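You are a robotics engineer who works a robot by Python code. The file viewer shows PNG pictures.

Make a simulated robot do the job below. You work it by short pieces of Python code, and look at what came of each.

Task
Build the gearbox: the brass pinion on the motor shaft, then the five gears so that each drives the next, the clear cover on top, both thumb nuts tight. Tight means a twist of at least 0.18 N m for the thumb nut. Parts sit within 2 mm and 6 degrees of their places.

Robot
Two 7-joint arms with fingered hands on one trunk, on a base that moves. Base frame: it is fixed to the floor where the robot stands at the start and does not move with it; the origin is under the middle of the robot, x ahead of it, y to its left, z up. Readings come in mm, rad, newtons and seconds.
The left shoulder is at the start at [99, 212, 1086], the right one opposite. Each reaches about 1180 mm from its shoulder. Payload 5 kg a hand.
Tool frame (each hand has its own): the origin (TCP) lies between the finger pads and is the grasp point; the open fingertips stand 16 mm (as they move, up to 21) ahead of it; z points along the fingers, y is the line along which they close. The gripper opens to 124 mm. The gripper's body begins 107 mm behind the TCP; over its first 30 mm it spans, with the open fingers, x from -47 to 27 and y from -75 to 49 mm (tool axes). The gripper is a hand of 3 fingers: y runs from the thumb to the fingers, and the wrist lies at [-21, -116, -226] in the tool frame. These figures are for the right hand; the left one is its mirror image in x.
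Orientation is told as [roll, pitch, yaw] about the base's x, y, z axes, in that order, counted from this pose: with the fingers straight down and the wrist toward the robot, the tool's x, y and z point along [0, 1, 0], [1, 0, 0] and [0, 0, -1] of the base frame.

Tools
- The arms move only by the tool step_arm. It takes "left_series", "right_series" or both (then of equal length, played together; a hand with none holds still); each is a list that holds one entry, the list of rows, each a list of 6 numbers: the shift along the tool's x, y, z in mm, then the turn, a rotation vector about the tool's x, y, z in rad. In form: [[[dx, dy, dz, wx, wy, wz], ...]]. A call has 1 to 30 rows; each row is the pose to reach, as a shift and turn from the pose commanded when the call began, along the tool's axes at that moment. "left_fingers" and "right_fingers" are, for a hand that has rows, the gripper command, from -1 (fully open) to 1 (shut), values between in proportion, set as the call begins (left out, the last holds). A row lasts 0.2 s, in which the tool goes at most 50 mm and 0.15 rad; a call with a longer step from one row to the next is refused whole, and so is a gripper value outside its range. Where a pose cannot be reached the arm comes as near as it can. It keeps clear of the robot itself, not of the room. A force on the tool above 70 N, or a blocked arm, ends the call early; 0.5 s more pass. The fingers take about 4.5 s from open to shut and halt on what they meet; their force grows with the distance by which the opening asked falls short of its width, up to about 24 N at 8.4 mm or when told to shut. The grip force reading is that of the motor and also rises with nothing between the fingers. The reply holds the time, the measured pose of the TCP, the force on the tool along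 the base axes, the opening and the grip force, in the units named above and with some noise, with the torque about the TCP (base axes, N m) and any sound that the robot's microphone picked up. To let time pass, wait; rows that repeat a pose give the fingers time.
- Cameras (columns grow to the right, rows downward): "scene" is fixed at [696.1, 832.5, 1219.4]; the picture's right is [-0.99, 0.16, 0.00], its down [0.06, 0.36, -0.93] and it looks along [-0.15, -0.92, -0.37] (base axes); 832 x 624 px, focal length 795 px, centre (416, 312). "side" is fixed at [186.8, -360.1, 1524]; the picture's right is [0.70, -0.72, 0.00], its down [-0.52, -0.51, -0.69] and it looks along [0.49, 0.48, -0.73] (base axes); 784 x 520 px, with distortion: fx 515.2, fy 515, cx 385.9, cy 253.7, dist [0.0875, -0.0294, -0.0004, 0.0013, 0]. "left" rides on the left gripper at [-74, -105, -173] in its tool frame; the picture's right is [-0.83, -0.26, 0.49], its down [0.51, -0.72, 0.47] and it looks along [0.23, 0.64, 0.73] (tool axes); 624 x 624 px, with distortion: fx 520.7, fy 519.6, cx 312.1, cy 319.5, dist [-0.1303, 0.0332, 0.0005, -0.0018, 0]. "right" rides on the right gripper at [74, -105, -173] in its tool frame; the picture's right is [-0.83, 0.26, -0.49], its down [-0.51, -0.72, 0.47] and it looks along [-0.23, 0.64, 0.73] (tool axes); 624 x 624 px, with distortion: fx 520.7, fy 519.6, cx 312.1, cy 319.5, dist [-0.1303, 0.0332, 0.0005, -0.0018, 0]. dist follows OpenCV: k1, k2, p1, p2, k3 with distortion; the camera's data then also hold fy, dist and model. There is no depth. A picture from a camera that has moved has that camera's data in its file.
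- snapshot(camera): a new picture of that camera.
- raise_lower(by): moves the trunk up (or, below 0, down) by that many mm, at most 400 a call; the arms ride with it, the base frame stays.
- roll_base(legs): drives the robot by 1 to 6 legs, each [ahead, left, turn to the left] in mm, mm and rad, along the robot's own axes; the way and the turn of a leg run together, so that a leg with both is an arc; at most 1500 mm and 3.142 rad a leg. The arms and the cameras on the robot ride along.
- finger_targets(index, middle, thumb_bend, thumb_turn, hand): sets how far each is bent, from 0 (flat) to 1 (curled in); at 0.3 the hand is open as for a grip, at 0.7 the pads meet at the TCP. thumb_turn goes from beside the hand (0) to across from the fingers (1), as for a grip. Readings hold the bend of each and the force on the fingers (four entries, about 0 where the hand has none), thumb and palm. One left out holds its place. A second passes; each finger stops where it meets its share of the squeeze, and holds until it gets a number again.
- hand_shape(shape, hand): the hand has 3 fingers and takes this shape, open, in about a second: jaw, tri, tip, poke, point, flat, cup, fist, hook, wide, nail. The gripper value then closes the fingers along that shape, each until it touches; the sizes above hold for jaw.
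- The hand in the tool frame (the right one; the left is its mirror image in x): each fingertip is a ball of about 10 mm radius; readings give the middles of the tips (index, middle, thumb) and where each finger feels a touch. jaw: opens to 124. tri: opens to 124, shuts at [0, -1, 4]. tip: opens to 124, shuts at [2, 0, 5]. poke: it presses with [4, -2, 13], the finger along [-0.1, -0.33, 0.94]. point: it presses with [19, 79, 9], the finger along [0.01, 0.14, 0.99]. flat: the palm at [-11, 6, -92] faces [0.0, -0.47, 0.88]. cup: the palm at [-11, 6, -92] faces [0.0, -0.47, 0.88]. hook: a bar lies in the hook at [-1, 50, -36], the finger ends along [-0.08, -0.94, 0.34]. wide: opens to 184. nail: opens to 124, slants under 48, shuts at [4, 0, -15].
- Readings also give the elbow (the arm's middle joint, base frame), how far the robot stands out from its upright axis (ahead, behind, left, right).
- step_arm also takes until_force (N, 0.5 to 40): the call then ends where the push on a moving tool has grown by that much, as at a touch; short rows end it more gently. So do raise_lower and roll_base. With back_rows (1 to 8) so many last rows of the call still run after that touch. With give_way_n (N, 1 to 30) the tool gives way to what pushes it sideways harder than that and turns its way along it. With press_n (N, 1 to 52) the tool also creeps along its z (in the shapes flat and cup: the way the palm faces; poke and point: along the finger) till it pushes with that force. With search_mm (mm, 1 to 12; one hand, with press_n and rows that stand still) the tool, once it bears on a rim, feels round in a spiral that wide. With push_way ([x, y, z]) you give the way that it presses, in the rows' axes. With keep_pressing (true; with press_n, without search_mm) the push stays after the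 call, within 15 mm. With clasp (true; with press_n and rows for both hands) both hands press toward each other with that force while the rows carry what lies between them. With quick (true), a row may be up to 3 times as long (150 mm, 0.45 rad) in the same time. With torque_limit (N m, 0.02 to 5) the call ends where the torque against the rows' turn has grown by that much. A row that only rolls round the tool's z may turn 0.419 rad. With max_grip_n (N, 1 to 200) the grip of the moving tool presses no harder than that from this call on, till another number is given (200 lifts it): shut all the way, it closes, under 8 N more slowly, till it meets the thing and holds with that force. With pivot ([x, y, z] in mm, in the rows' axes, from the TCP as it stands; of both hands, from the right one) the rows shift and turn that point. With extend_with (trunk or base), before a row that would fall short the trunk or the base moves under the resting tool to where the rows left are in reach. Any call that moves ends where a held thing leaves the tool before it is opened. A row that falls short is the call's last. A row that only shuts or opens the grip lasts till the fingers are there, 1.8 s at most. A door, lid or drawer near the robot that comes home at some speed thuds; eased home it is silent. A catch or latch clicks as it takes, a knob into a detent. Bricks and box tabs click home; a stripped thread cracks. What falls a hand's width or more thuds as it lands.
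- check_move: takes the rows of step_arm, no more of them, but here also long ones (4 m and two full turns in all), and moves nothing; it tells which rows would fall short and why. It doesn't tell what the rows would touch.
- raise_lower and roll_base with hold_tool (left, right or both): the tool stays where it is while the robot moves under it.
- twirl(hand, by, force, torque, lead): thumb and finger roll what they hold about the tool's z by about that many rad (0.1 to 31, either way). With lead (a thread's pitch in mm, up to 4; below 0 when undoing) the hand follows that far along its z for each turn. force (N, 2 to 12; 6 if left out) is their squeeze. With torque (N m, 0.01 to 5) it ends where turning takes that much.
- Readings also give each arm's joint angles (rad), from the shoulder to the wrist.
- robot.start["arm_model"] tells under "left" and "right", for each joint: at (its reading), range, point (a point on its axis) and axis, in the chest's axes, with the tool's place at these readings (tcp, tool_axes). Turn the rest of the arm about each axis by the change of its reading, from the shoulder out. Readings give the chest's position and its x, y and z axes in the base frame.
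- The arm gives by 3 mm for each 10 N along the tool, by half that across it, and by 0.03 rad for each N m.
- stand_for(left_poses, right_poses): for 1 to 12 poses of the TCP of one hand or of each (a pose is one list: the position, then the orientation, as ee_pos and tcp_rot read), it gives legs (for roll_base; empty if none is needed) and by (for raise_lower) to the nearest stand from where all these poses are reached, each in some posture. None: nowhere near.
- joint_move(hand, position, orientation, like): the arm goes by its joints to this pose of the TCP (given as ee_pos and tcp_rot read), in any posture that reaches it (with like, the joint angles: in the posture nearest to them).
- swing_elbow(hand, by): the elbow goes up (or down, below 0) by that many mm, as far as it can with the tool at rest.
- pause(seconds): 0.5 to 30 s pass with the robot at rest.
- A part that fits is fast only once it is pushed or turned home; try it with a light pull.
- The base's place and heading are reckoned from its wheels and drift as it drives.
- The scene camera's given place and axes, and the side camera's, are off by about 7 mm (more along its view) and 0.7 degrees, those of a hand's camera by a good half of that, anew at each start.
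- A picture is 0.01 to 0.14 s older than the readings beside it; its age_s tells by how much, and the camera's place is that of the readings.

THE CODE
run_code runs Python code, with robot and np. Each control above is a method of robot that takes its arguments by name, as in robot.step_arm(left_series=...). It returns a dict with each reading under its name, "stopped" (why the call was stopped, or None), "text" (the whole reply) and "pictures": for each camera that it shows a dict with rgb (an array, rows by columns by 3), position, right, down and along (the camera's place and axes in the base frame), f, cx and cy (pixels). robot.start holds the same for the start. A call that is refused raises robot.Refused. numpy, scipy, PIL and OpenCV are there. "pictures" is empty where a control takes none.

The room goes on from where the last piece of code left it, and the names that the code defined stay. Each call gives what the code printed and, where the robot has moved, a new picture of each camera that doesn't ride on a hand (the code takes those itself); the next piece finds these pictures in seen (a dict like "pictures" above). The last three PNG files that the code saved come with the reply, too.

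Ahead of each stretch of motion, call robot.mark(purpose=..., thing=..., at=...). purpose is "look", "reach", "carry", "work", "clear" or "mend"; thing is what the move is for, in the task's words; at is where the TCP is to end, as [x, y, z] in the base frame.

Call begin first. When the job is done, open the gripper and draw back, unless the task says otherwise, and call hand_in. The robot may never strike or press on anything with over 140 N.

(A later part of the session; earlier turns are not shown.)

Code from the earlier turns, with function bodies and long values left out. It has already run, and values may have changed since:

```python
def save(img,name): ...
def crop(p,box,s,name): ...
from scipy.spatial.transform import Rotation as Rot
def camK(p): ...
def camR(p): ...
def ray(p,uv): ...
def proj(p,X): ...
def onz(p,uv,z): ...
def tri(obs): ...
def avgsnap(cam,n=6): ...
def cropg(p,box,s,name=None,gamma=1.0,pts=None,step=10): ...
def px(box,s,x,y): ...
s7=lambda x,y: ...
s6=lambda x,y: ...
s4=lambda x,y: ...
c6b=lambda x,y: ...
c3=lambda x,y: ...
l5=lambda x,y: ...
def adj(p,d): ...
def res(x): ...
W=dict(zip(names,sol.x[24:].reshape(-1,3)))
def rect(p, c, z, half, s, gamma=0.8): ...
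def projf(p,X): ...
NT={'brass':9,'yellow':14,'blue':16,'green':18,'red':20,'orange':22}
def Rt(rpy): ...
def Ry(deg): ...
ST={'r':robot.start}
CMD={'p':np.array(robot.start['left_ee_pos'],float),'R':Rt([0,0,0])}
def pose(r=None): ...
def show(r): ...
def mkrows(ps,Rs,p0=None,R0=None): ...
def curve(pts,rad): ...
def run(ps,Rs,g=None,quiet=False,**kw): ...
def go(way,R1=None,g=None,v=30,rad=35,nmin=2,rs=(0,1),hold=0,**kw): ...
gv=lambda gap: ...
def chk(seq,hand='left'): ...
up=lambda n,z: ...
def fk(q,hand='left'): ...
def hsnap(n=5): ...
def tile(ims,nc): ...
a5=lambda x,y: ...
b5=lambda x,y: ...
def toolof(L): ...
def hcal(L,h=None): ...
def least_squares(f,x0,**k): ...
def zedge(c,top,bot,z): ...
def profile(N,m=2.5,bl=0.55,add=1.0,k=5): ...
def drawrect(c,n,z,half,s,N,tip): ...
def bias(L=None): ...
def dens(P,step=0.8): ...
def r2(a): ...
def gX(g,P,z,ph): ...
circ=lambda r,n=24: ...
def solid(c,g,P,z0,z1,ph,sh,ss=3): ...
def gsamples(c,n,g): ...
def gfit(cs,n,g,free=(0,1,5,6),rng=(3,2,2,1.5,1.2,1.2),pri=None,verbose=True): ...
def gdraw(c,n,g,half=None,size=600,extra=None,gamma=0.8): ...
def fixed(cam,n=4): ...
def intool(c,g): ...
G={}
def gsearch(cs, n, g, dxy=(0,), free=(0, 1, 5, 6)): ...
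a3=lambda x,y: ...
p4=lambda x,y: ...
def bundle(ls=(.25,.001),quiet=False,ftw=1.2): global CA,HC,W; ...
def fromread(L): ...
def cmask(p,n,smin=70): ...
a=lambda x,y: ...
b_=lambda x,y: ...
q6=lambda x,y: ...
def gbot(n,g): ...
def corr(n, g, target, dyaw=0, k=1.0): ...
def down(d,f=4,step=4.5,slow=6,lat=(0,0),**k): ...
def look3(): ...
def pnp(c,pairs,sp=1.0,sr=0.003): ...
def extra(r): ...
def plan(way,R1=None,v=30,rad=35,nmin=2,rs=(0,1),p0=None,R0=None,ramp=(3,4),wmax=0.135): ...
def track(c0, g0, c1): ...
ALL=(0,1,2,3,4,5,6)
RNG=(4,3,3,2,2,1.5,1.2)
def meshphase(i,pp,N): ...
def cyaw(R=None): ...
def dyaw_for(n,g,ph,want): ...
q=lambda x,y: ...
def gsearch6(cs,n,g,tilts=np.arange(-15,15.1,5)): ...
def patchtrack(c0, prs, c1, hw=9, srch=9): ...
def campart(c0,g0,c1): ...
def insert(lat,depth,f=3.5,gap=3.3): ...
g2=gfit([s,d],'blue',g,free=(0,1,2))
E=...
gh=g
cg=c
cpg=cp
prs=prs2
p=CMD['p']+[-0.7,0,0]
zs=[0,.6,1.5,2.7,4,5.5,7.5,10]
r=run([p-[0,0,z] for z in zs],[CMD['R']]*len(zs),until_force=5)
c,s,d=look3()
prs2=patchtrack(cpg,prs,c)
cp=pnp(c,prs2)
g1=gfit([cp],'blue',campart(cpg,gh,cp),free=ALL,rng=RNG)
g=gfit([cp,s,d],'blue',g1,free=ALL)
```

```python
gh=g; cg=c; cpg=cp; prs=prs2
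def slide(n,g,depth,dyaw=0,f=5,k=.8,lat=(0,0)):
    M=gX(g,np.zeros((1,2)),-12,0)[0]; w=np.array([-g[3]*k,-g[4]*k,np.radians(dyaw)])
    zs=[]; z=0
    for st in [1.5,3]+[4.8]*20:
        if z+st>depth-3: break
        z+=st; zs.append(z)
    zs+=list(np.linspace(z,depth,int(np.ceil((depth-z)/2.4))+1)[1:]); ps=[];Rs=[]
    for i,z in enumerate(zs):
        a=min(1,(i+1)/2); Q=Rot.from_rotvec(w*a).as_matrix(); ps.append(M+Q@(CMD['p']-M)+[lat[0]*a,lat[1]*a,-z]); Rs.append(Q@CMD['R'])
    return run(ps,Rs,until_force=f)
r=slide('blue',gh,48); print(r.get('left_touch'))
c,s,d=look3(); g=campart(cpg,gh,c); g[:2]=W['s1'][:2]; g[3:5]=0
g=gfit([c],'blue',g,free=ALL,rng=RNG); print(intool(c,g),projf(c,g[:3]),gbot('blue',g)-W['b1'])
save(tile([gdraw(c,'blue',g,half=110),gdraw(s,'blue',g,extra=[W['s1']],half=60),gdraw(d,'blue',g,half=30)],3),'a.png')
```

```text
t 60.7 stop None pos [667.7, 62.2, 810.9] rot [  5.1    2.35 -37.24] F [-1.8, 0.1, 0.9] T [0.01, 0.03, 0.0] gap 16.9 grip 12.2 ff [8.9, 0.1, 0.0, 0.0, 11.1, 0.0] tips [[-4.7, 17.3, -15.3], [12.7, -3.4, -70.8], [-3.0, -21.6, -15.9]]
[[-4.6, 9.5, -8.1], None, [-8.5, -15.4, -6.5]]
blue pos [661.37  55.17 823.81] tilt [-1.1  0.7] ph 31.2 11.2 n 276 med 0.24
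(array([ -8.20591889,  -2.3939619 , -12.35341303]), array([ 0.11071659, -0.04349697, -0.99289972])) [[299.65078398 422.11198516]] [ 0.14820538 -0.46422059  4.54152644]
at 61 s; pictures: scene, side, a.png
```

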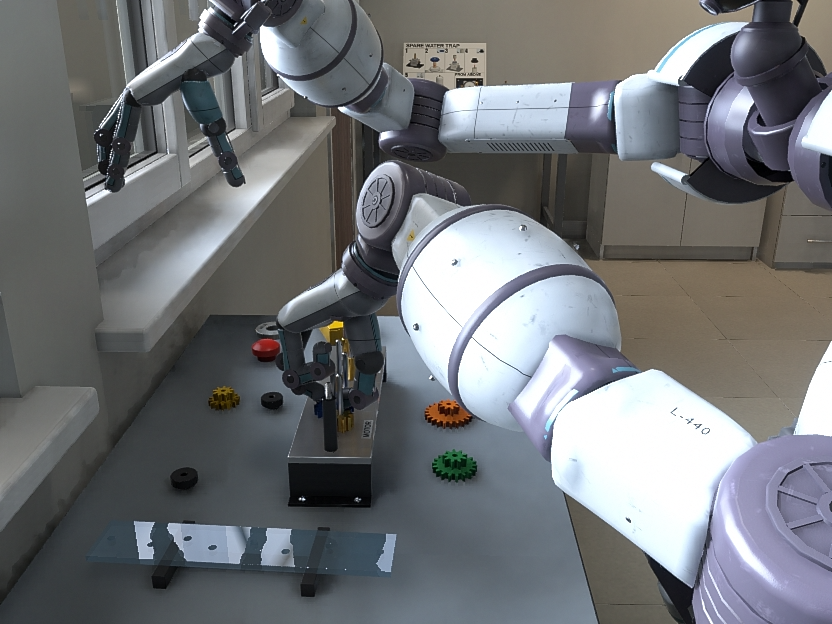

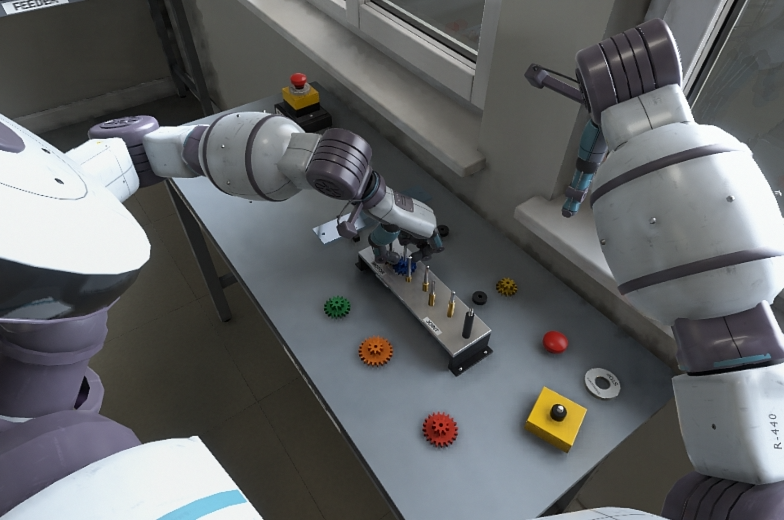

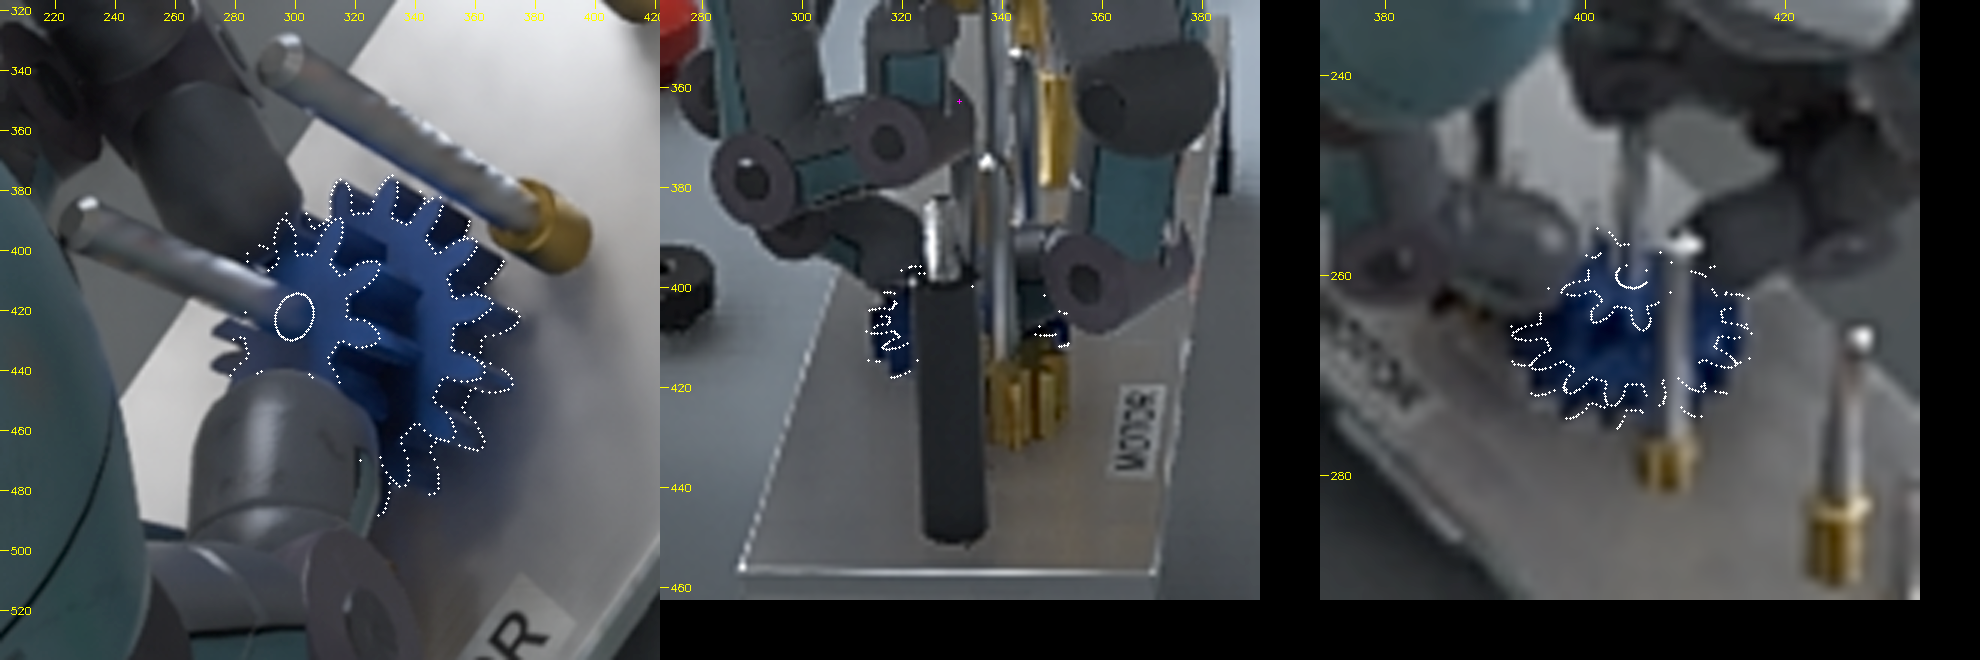

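```python
gh=g; cg=c
def ontool(cam,uv,c,x):
    o,v=ray(cam,uv); o=c['Rt'].T@(o-c['t']); v=c['Rt'].T@v; return (o+v*(x-o[0])/v[0]).round(1)
print('PIP',ontool(s,(289.6,379),c,27),'DIP',ontool(s,(316.6,370.6),c,25),'thumb IP',ontool(s,(356,399.5),c,9))
print(ontool(s,(289.6,379),c,24),ontool(s,(316.6,370.6),c,23))
for n in ['s0','s1','s2','pA']: print(n,(c['Rt'].T@(W[n]-c['t'])).round(1))
for n in ['yellow','red','green','orange']: print(n,np.degrees(G[n][5])%40,np.degrees(G[n][6])%(360/NT[n]))
print('mesh',meshphase(2,np.degrees(gh[5]),14))
cropg(s,(260,290,400,440),7,'a.png',0.7,pts=projf(s,c['t']+np.array(ST['r']['left_fingertips'])@c['Rt'].T));
```

```text
PIP [ 27.   27.6 -38.4] DIP [ 25.   -6.2 -53.2] thumb IP [  9.  -43.9 -22.8]
[ 24.   29.9 -37. ] [ 23.   -4.7 -52.3]
s0 [ 16.4 -27.1 -49.8]
s1 [ -4.7  -4.4 -52.6]
s2 [-33.3  -2.1 -55.2]
pA [ 55.6 -40.7 -55.6]
yellow 27.04724196680565 9.90967604975232
red 16.263251665359114 10.010135429929305
green 24.24757580519835 4.207830209471941
orange 20.352729740179047 2.3483305026055747
mesh 23.00508370604217
at 61 s; pictures: a.png
```

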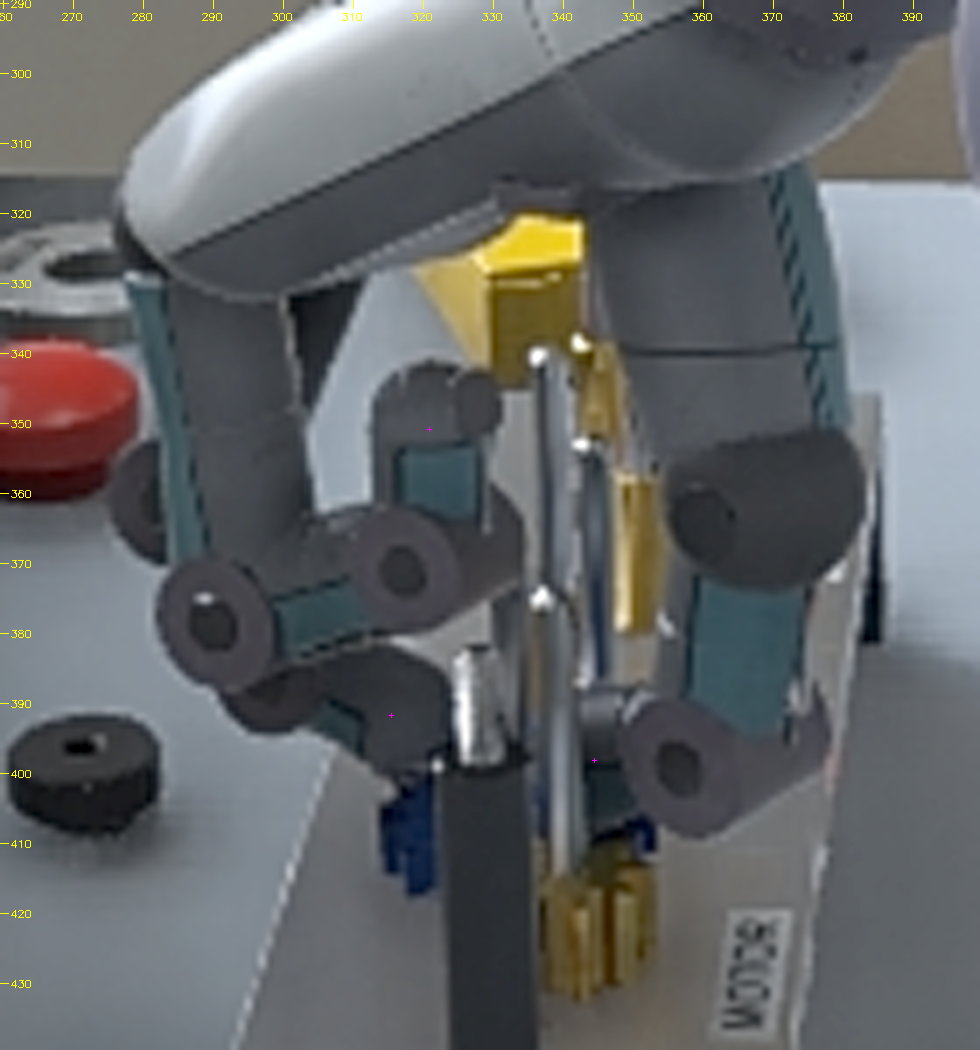

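```python
def twist(axis,deg,dz=0,n=3,**k):
    ps=[];Rs=[]
    for a in (1-np.cos(np.pi*np.arange(1,n+1)/n))/2:
        Q=Rot.from_euler('z',np.radians(deg)*a).as_matrix(); M=np.r_[axis[:2],0]; ps.append(M+Q@(CMD['p']-M)+[0,0,dz*a]); Rs.append(Q@CMD['R'])
    return run(ps,Rs,**k)
robot.mark(purpose='work',thing='blue gear',at=[666.,63.,811.])
r=twist(W['s1'],9,-.5)
robot.mark(purpose='clear',thing='blue gear',at=[666.,63.,885.])
r=run([CMD['p']],[CMD['R']],g=gv(29))
cA,sA,dA=look3()
G['blue']=gsearch([cA],'blue',np.r_[W['s1'][:2],819.5,0,0,0,0],dxy=(-1,0,1)); gfit([cA],'blue',G['blue'],free=ALL)
def Rl(yaw,lean): return Ry(yaw)@Rot.from_rotvec([0,np.radians(lean),0]).as_matrix()
Rg=Rl(-84,3); print(Rg.T@[0,0,1])
GN=np.array([-7.8,-1.2,-13.8])
tgt=W['yellow']-Rg@GN+[0,0,14]; p=CMD['p']
way=[np.r_[p[:2],868],np.r_[p[:2],897],np.r_[tgt[:2]-[28,-5],897],np.r_[tgt[:2]-[6,0],820],tgt]
ps,Rs=plan(way,Rg,v=36,rad=35,rs=(.2,.6))
t=robot.check_move(left_series=[mkrows(ps,Rs)])['text']; print(len(ps),t)
save(tile([gdraw(cA,'blue',G['blue'],half=110),gdraw(sA,'blue',G['blue'],half=75),gdraw(dA,'blue',G['blue'],half=30)],3),'a.png')
```

```text
t 61.6 stop None pos [666.9, 62.2, 810.4] rot [  4.76   2.29 -27.85] F [-1.1, 1.0, 0.5] T [-0.02, -0.03, -0.05] gap 16.9 grip 12.6 ff [8.6, 0.0, 0.0, 0.0, 10.3, 0.0] tips [[-4.7, 17.3, -15.3], [12.7, -3.4, -70.8], [-3.0, -21.6, -15.9]]
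t 63.0 stop None pos [667.3, 62.0, 810.6] rot [  4.87   2.23 -28.02] F [-0.5, -0.3, -0.2] T [-0.02, 0.01, -0.04] gap 29.4 grip 0.0 ff [0.0, 0.1, 0.0, 0.0, 0.1, 0.0] tips [[-4.3, 24.5, -15.0], [13.1, -4.0, -59.4], [-2.7, -26.0, -15.6]]
blue pos [661.62  55.59 819.5 ] tilt [0. 0.] ph 38.5 18.9 n 315 med 0.2
blue pos [660.41  55.39 821.15] tilt [-0.3 -0.2] ph 38.5 18.7 n 327 med 0.23
[ 0.05233596  0.         -0.99862953]
18 every row is in reach
left fingertips at the last pose, as now bent (base frame): [[798.0, -115.0, 784.0], [810.0, -85.0, 830.0], [794.0, -65.0, 785.0]]
at 63 s; pictures: scene, side, a.png
```

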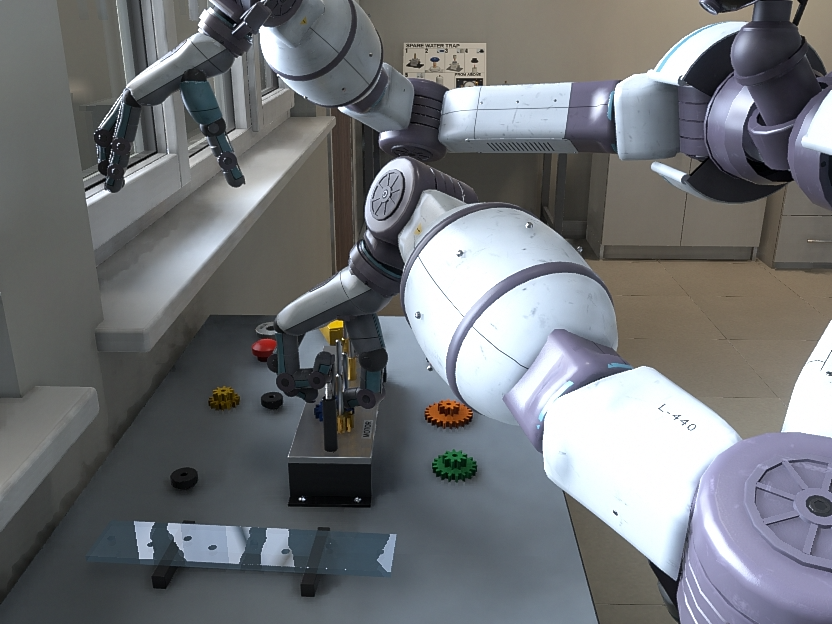

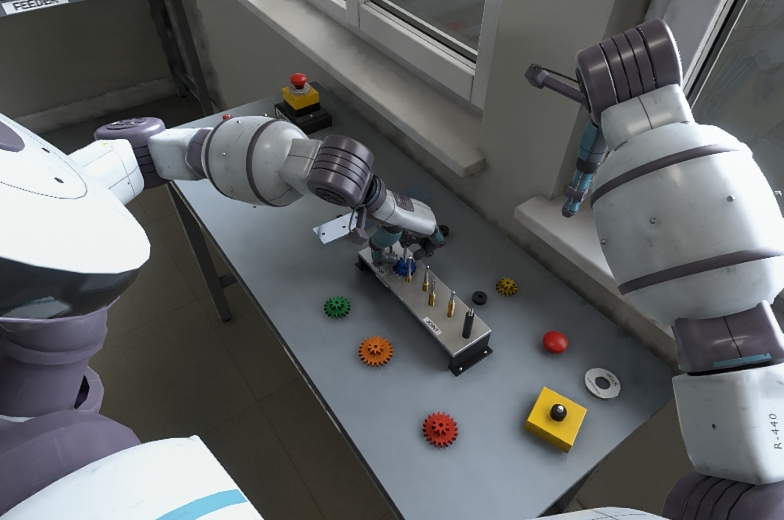

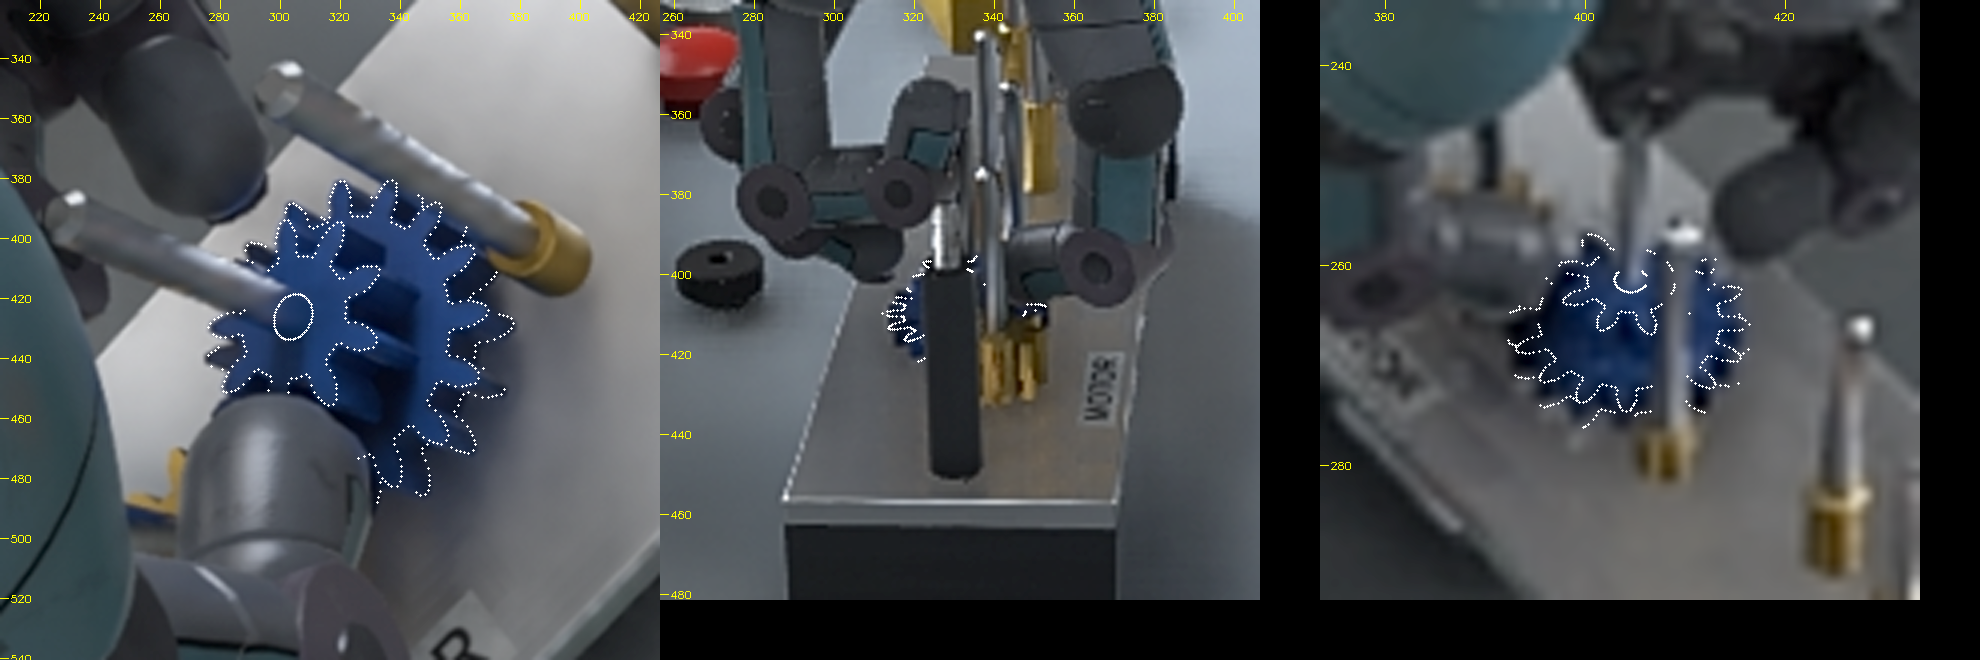

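```python
way=[np.r_[p[:2],866],np.r_[p[:2],893],np.array([735,-10,893.]),np.r_[tgt[:2]-[8,-2],815],tgt]
ps,Rs=plan(way,Rg,v=32,rad=40,rs=(.2,.65))
t=robot.check_move(left_series=[mkrows(ps,Rs)])['text']; print(len(ps),t)
if t.startswith('every'):
    robot.mark(purpose='reach',thing='yellow gear',at=[float(x) for x in tgt-[0,0,14]])
    r=run(ps,Rs)
    c,s,d=look3()
    g=gsearch([c],'yellow',np.r_[W['yellow'],0,0,0,0],dxy=np.arange(-3,3.1,1)); print(intool(c,g),c['t'])
    gh=gfit([c],'yellow',g,free=(0,1,2,5,6)); print(intool(c,gh))
    gb=gfit([d],'blue',np.r_[W['s1'][:2],G['blue'][2:]],free=(2,5,6))
    save(tile([gdraw(c,'yellow',gh),gdraw(d,'blue',gb),cropg(d,(470,180,590,300),5,None,.7)],3),'a.png')
```

```text
18 every row is in reach
left fingertips at the last pose, as now bent (base frame): [[798.0, -115.0, 784.0], [810.0, -85.0, 830.0], [794.0, -65.0, 785.0]]
t 67.1 stop None pos [802.0, -91.0, 770.5] rot [  3.21   0.17 -83.88] F [0.1, 0.0, 1.1] T [0.01, 0.0, -0.01] gap 29.2 grip 0.0 ff [0.0, 0.0, 0.1, 0.1, 0.0, 0.0] tips [[-4.3, 24.5, -15.0], [13.0, -5.2, -56.7], [-3.1, -25.2, -16.3]]
yellow pos [793.74 -88.72 769.51] tilt [0. 0.] ph 27.1 10.2 n 395 med 0.22
(array([-8.11149416, -1.08043335,  1.14824363]), array([ 0.05772674, -0.00203192, -0.99833035])) [801.83697726 -88.93221228 771.12499736]
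yellow pos [793.43 -88.41 770.11] tilt [0. 0.] ph 27.1 10.2 n 402 med 0.21
(array([-8.34900717, -1.42993869,  0.53305282]), array([ 0.05772674, -0.00203192, -0.99833035]))
blue pos [661.02  55.29 821.64] tilt [0. 0.] ph 5.2 16.9 n 275 med 0.24
at 67 s; pictures: scene, side, a.png
```

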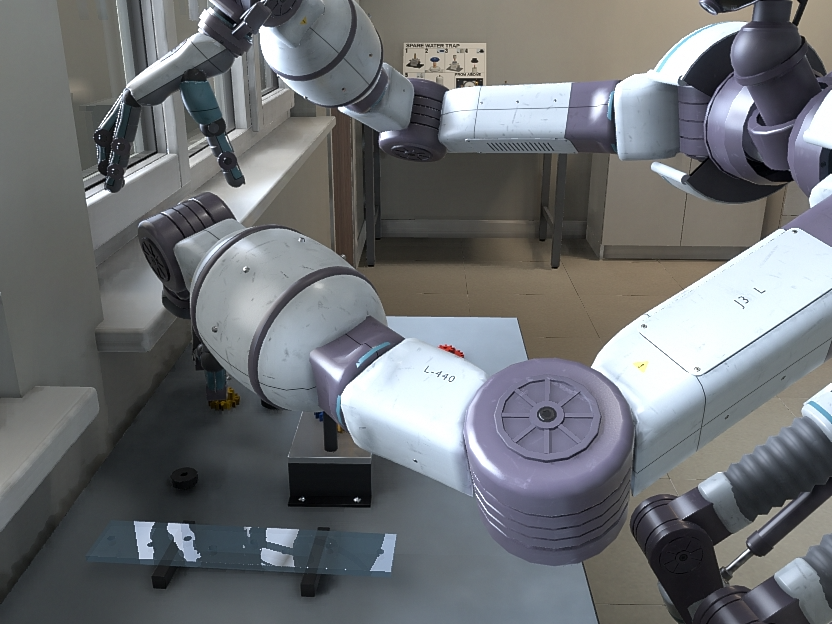

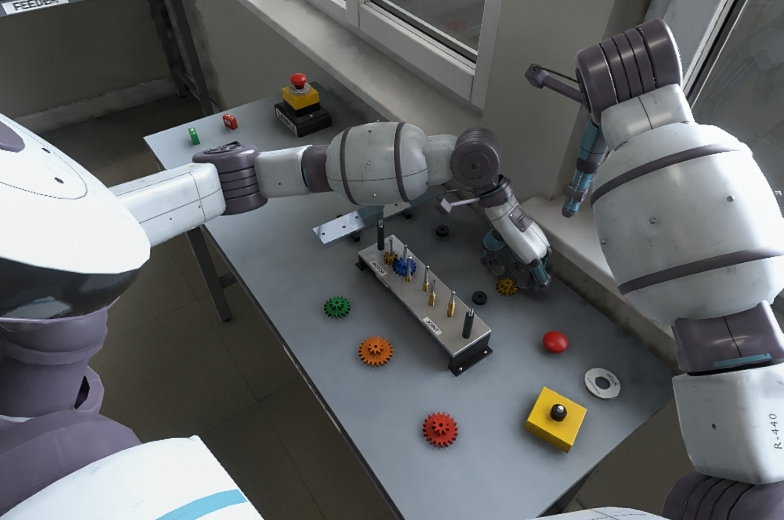

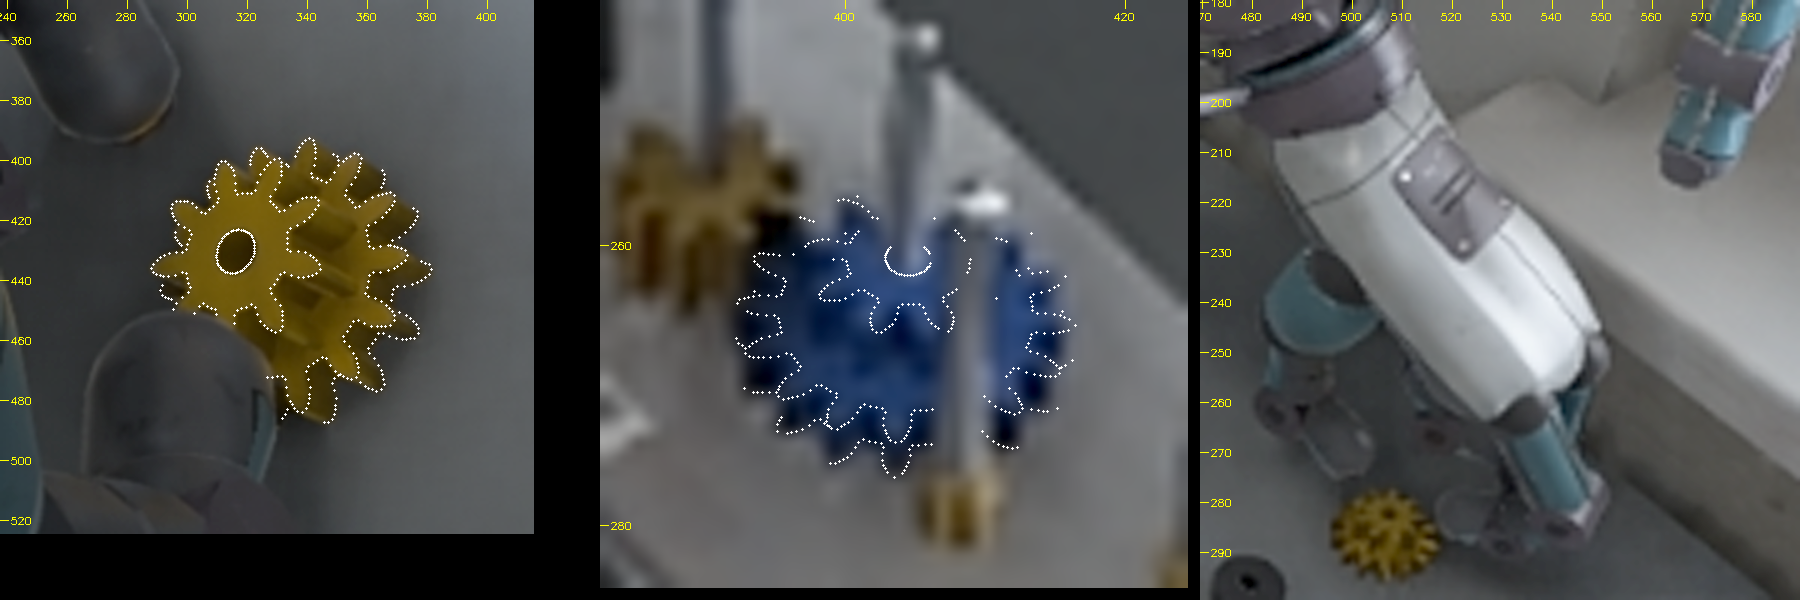

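```python
def grasp(n,c,gh,GN=GN,force=12):
    dl=c['Rt']@(intool(c,gh)[0]-GN)
    r=go([CMD['p']+dl],v=6,quiet=True,until_force=5)
    c=hcal(hsnap(4)); g=gsearch([c],n,gh,dxy=(-1,0,1),free=(0,1,2,5,6)); pt=intool(c,g)[0]; print('before closing',pt,r['stopped'],r['left_wrist_force'],r.get('left_touch'))
    e=pt-GN
    if r['stopped'] or np.abs(e).max()>2.5: return c,g,False
    dl=c['Rt']@(e*(np.abs(e)>0.5))
    r=run([CMD['p']+dl]*2,[CMD['R']]*2,g=1,max_grip_n=force)
    if r['left_gripper_force']<force*.7: r=run([CMD['p']],[CMD['R']],g=1)
    print(r.get('left_touch'),r.get('left_mean force'))
    c=hcal(hsnap(4)); g=gsearch([c],n,g,dxy=(-2,-1,0,1,2),free=ALL); print(intool(c,g),projf(c,g[:3])); return c,g,True
cg,gh,ok=grasp('yellow',c,gh)
save(gdraw(cg,'yellow',gh),'a.png')
```

```text
yellow pos [792.86 -89.22 768.72] tilt [0. 0.] ph 27.2 10.6 n 378 med 0.22
before closing [ -7.84830904  -0.79283785 -14.00906219] None [-0.1, -0.5, 0.5] None
t 70.1 stop None pos [801.9, -89.6, 754.7] rot [  3.21   0.17 -83.88] F [-0.1, -0.3, 0.5] T [-0.02, 0.0, -0.01] gap 17.4 grip 12.3 ff [9.5, 0.1, 0.0, 0.0, 9.1, 0.0] tips [[-5.4, 17.3, -14.7], [13.1, -5.0, -67.3], [-3.0, -20.5, -16.7]]
[[-3.3, 10.7, -10.1], None, [-6.8, -14.1, -10.0]] [-0.16, -0.11, 0.21]
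yellow pos [792.16 -88.02 769.01] tilt [-1.7  0.3] ph 25.3 8.3 n 331 med 0.22
(array([ -8.39793303,  -1.94985802, -14.15281489]), array([ 0.06246086, -0.02976264, -0.99760354])) [[297.34377715 419.31092003]]
at 70 s; pictures: scene, side, a.png
```

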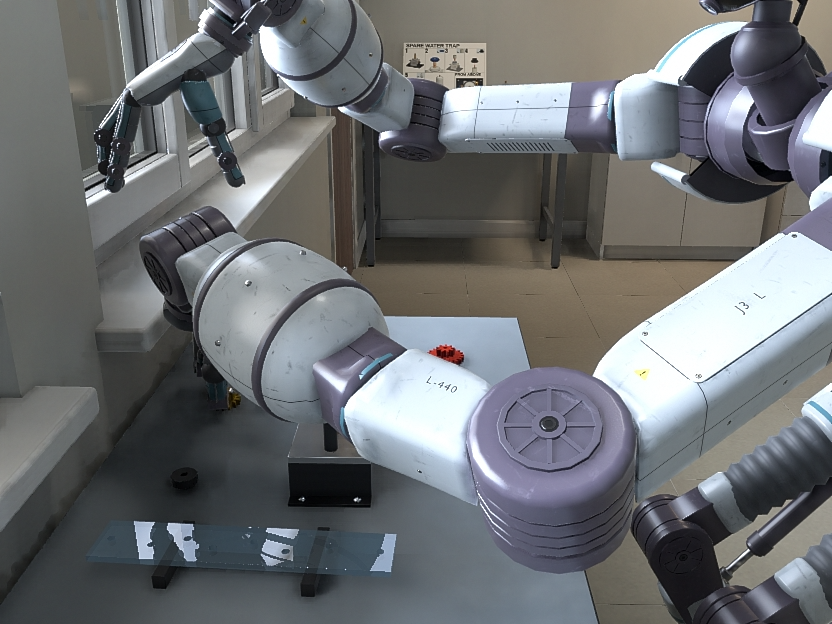

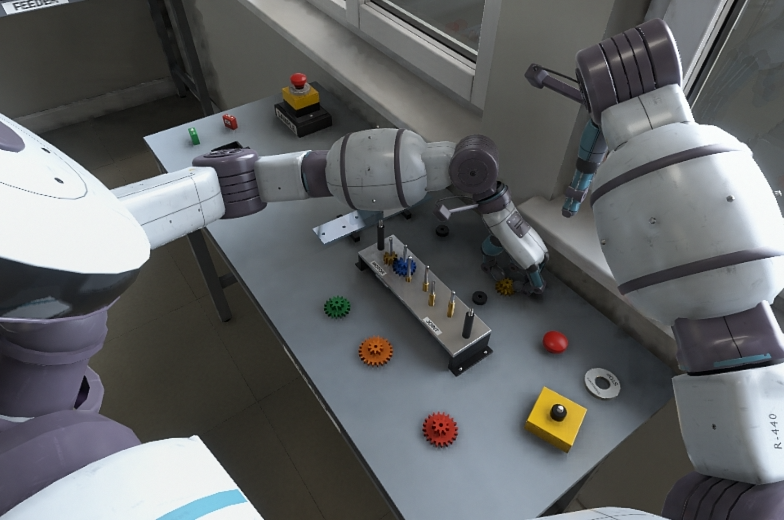

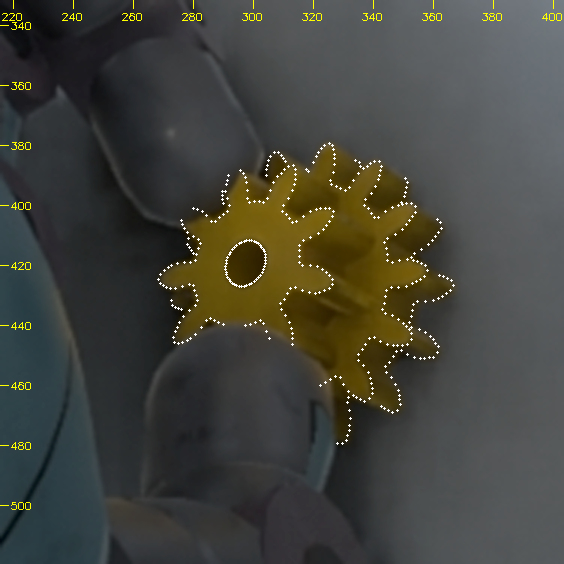

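```python
SB=np.array([-0.3,0,0])
ph=meshphase(2,np.degrees(G['blue'][5]),14); dy=dyaw_for('yellow',gh,ph,-52); print(ph,dy,cyaw()+dy)
p,R=corr('yellow',gh,W['s2']+SB,dy); p[2]+=869.5-gbot('yellow',gh)[2]
p0=CMD['p']
way=[p0+[-3,1,35],np.array([745,-30,p[2]+10]),p+[0,0,16],p]
ps,Rs=plan(way,R,v=24,rad=45,rs=(.15,.9),ramp=(4,4))
t=robot.check_move(left_series=[mkrows(ps,Rs)])['text']; print(len(ps),t)
def hoverfit(n,i,ref=None):
    global c,s,d,cp,prs2
    c,s,d=look3(); ref=ref or REF
    prs2=patchtrack(ref[0],ref[1],c); cp=pnp(c,prs2) if len(prs2)>=3 else c
    g1=gsearch([cp],n,campart(cg,gh,cp),dxy=(-2,-1,0,1,2),free=ALL); g1=gfit([cp],n,g1,free=ALL,rng=RNG,verbose=False)
    g=gfit([cp,s,d],n,g1,free=ALL); print(intool(c,g),projf(cp,g[:3]),'off',(gbot(n,g)-W['s%d'%i]).round(2),(gbot(n,g1)-W['s%d'%i]).round(2))
    save(tile([gdraw(cp,n,g),gdraw(s,n,g,extra=[W['s%d'%i]],half=50),gdraw(d,n,g)],3),'a.png')
    cropg(cp,(200,100,624,624),3,'b.png',0.8,pts=projf(cp,np.array([W[k+str(i)] for k in 'sb' for i in range(6)]+[W[k] for k in ['pB','nut2','cB1','cB2']])),step=20)
    return g
REF=(cpg,prs)
if t.startswith('every'):
    robot.mark(purpose='carry',thing='yellow gear',at=[float(p[0]),float(p[1]),818.])
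    r=run(ps,Rs); print(r.get('left_touch'))
    g=hoverfit('yellow',2)
```

```text
18.30275808931421 35.705250976742406 -48.29474902325761
16 every row is in reach
left fingertips at the last pose, as now bent (base frame): [[660.0, 17.0, 888.0], [657.0, 42.0, 942.0], [636.0, 47.0, 891.0]]
t 73.7 stop None pos [653.6, 33.8, 874.4] rot [  3.55   1.78 -48.41] F [-0.4, -0.4, -0.1] T [0.0, 0.0, -0.01] gap 16.4 grip 5.4 ff [5.6, 0.0, 0.1, 0.1, 5.4, 0.0] tips [[-5.2, 16.2, -14.2], [12.0, -3.1, -70.5], [-2.4, -21.3, -16.3]]
[[-5.7, 11.5, -11.0], None, [-5.3, -13.5, -10.3]]
tracked ['s3', 's5', 'b3', 'b4', 'b5', 'nut2', 'cB2']
pnp [ 0.23  0.32 -1.35] [-3.4  0.2  0.7] [ 0.2  0.3  0.4  0.7  0.2 -0.3 -0.3  0.5 -0.6 -1.2  0.2 -0.2 -0.1  0.1]
yellow pos [644.4   29.75 887.82] tilt [-1.6  1.7] ph 20.0 17.7 n 348 med 0.29
yellow pos [644.65  29.72 887.54] tilt [-1.7  1.6] ph 19.9 17.5 n 909 med 0.27
(array([ -8.54512917,  -1.96373437, -12.58333729]), array([ 0.10233637, -0.03642526, -0.99408273])) [[298.21471433 420.03936634]] off [-1.39 -1.8   5.32] [-1.72 -1.71  5.68]
at 74 s; pictures: scene, side, a.png, b.png
```

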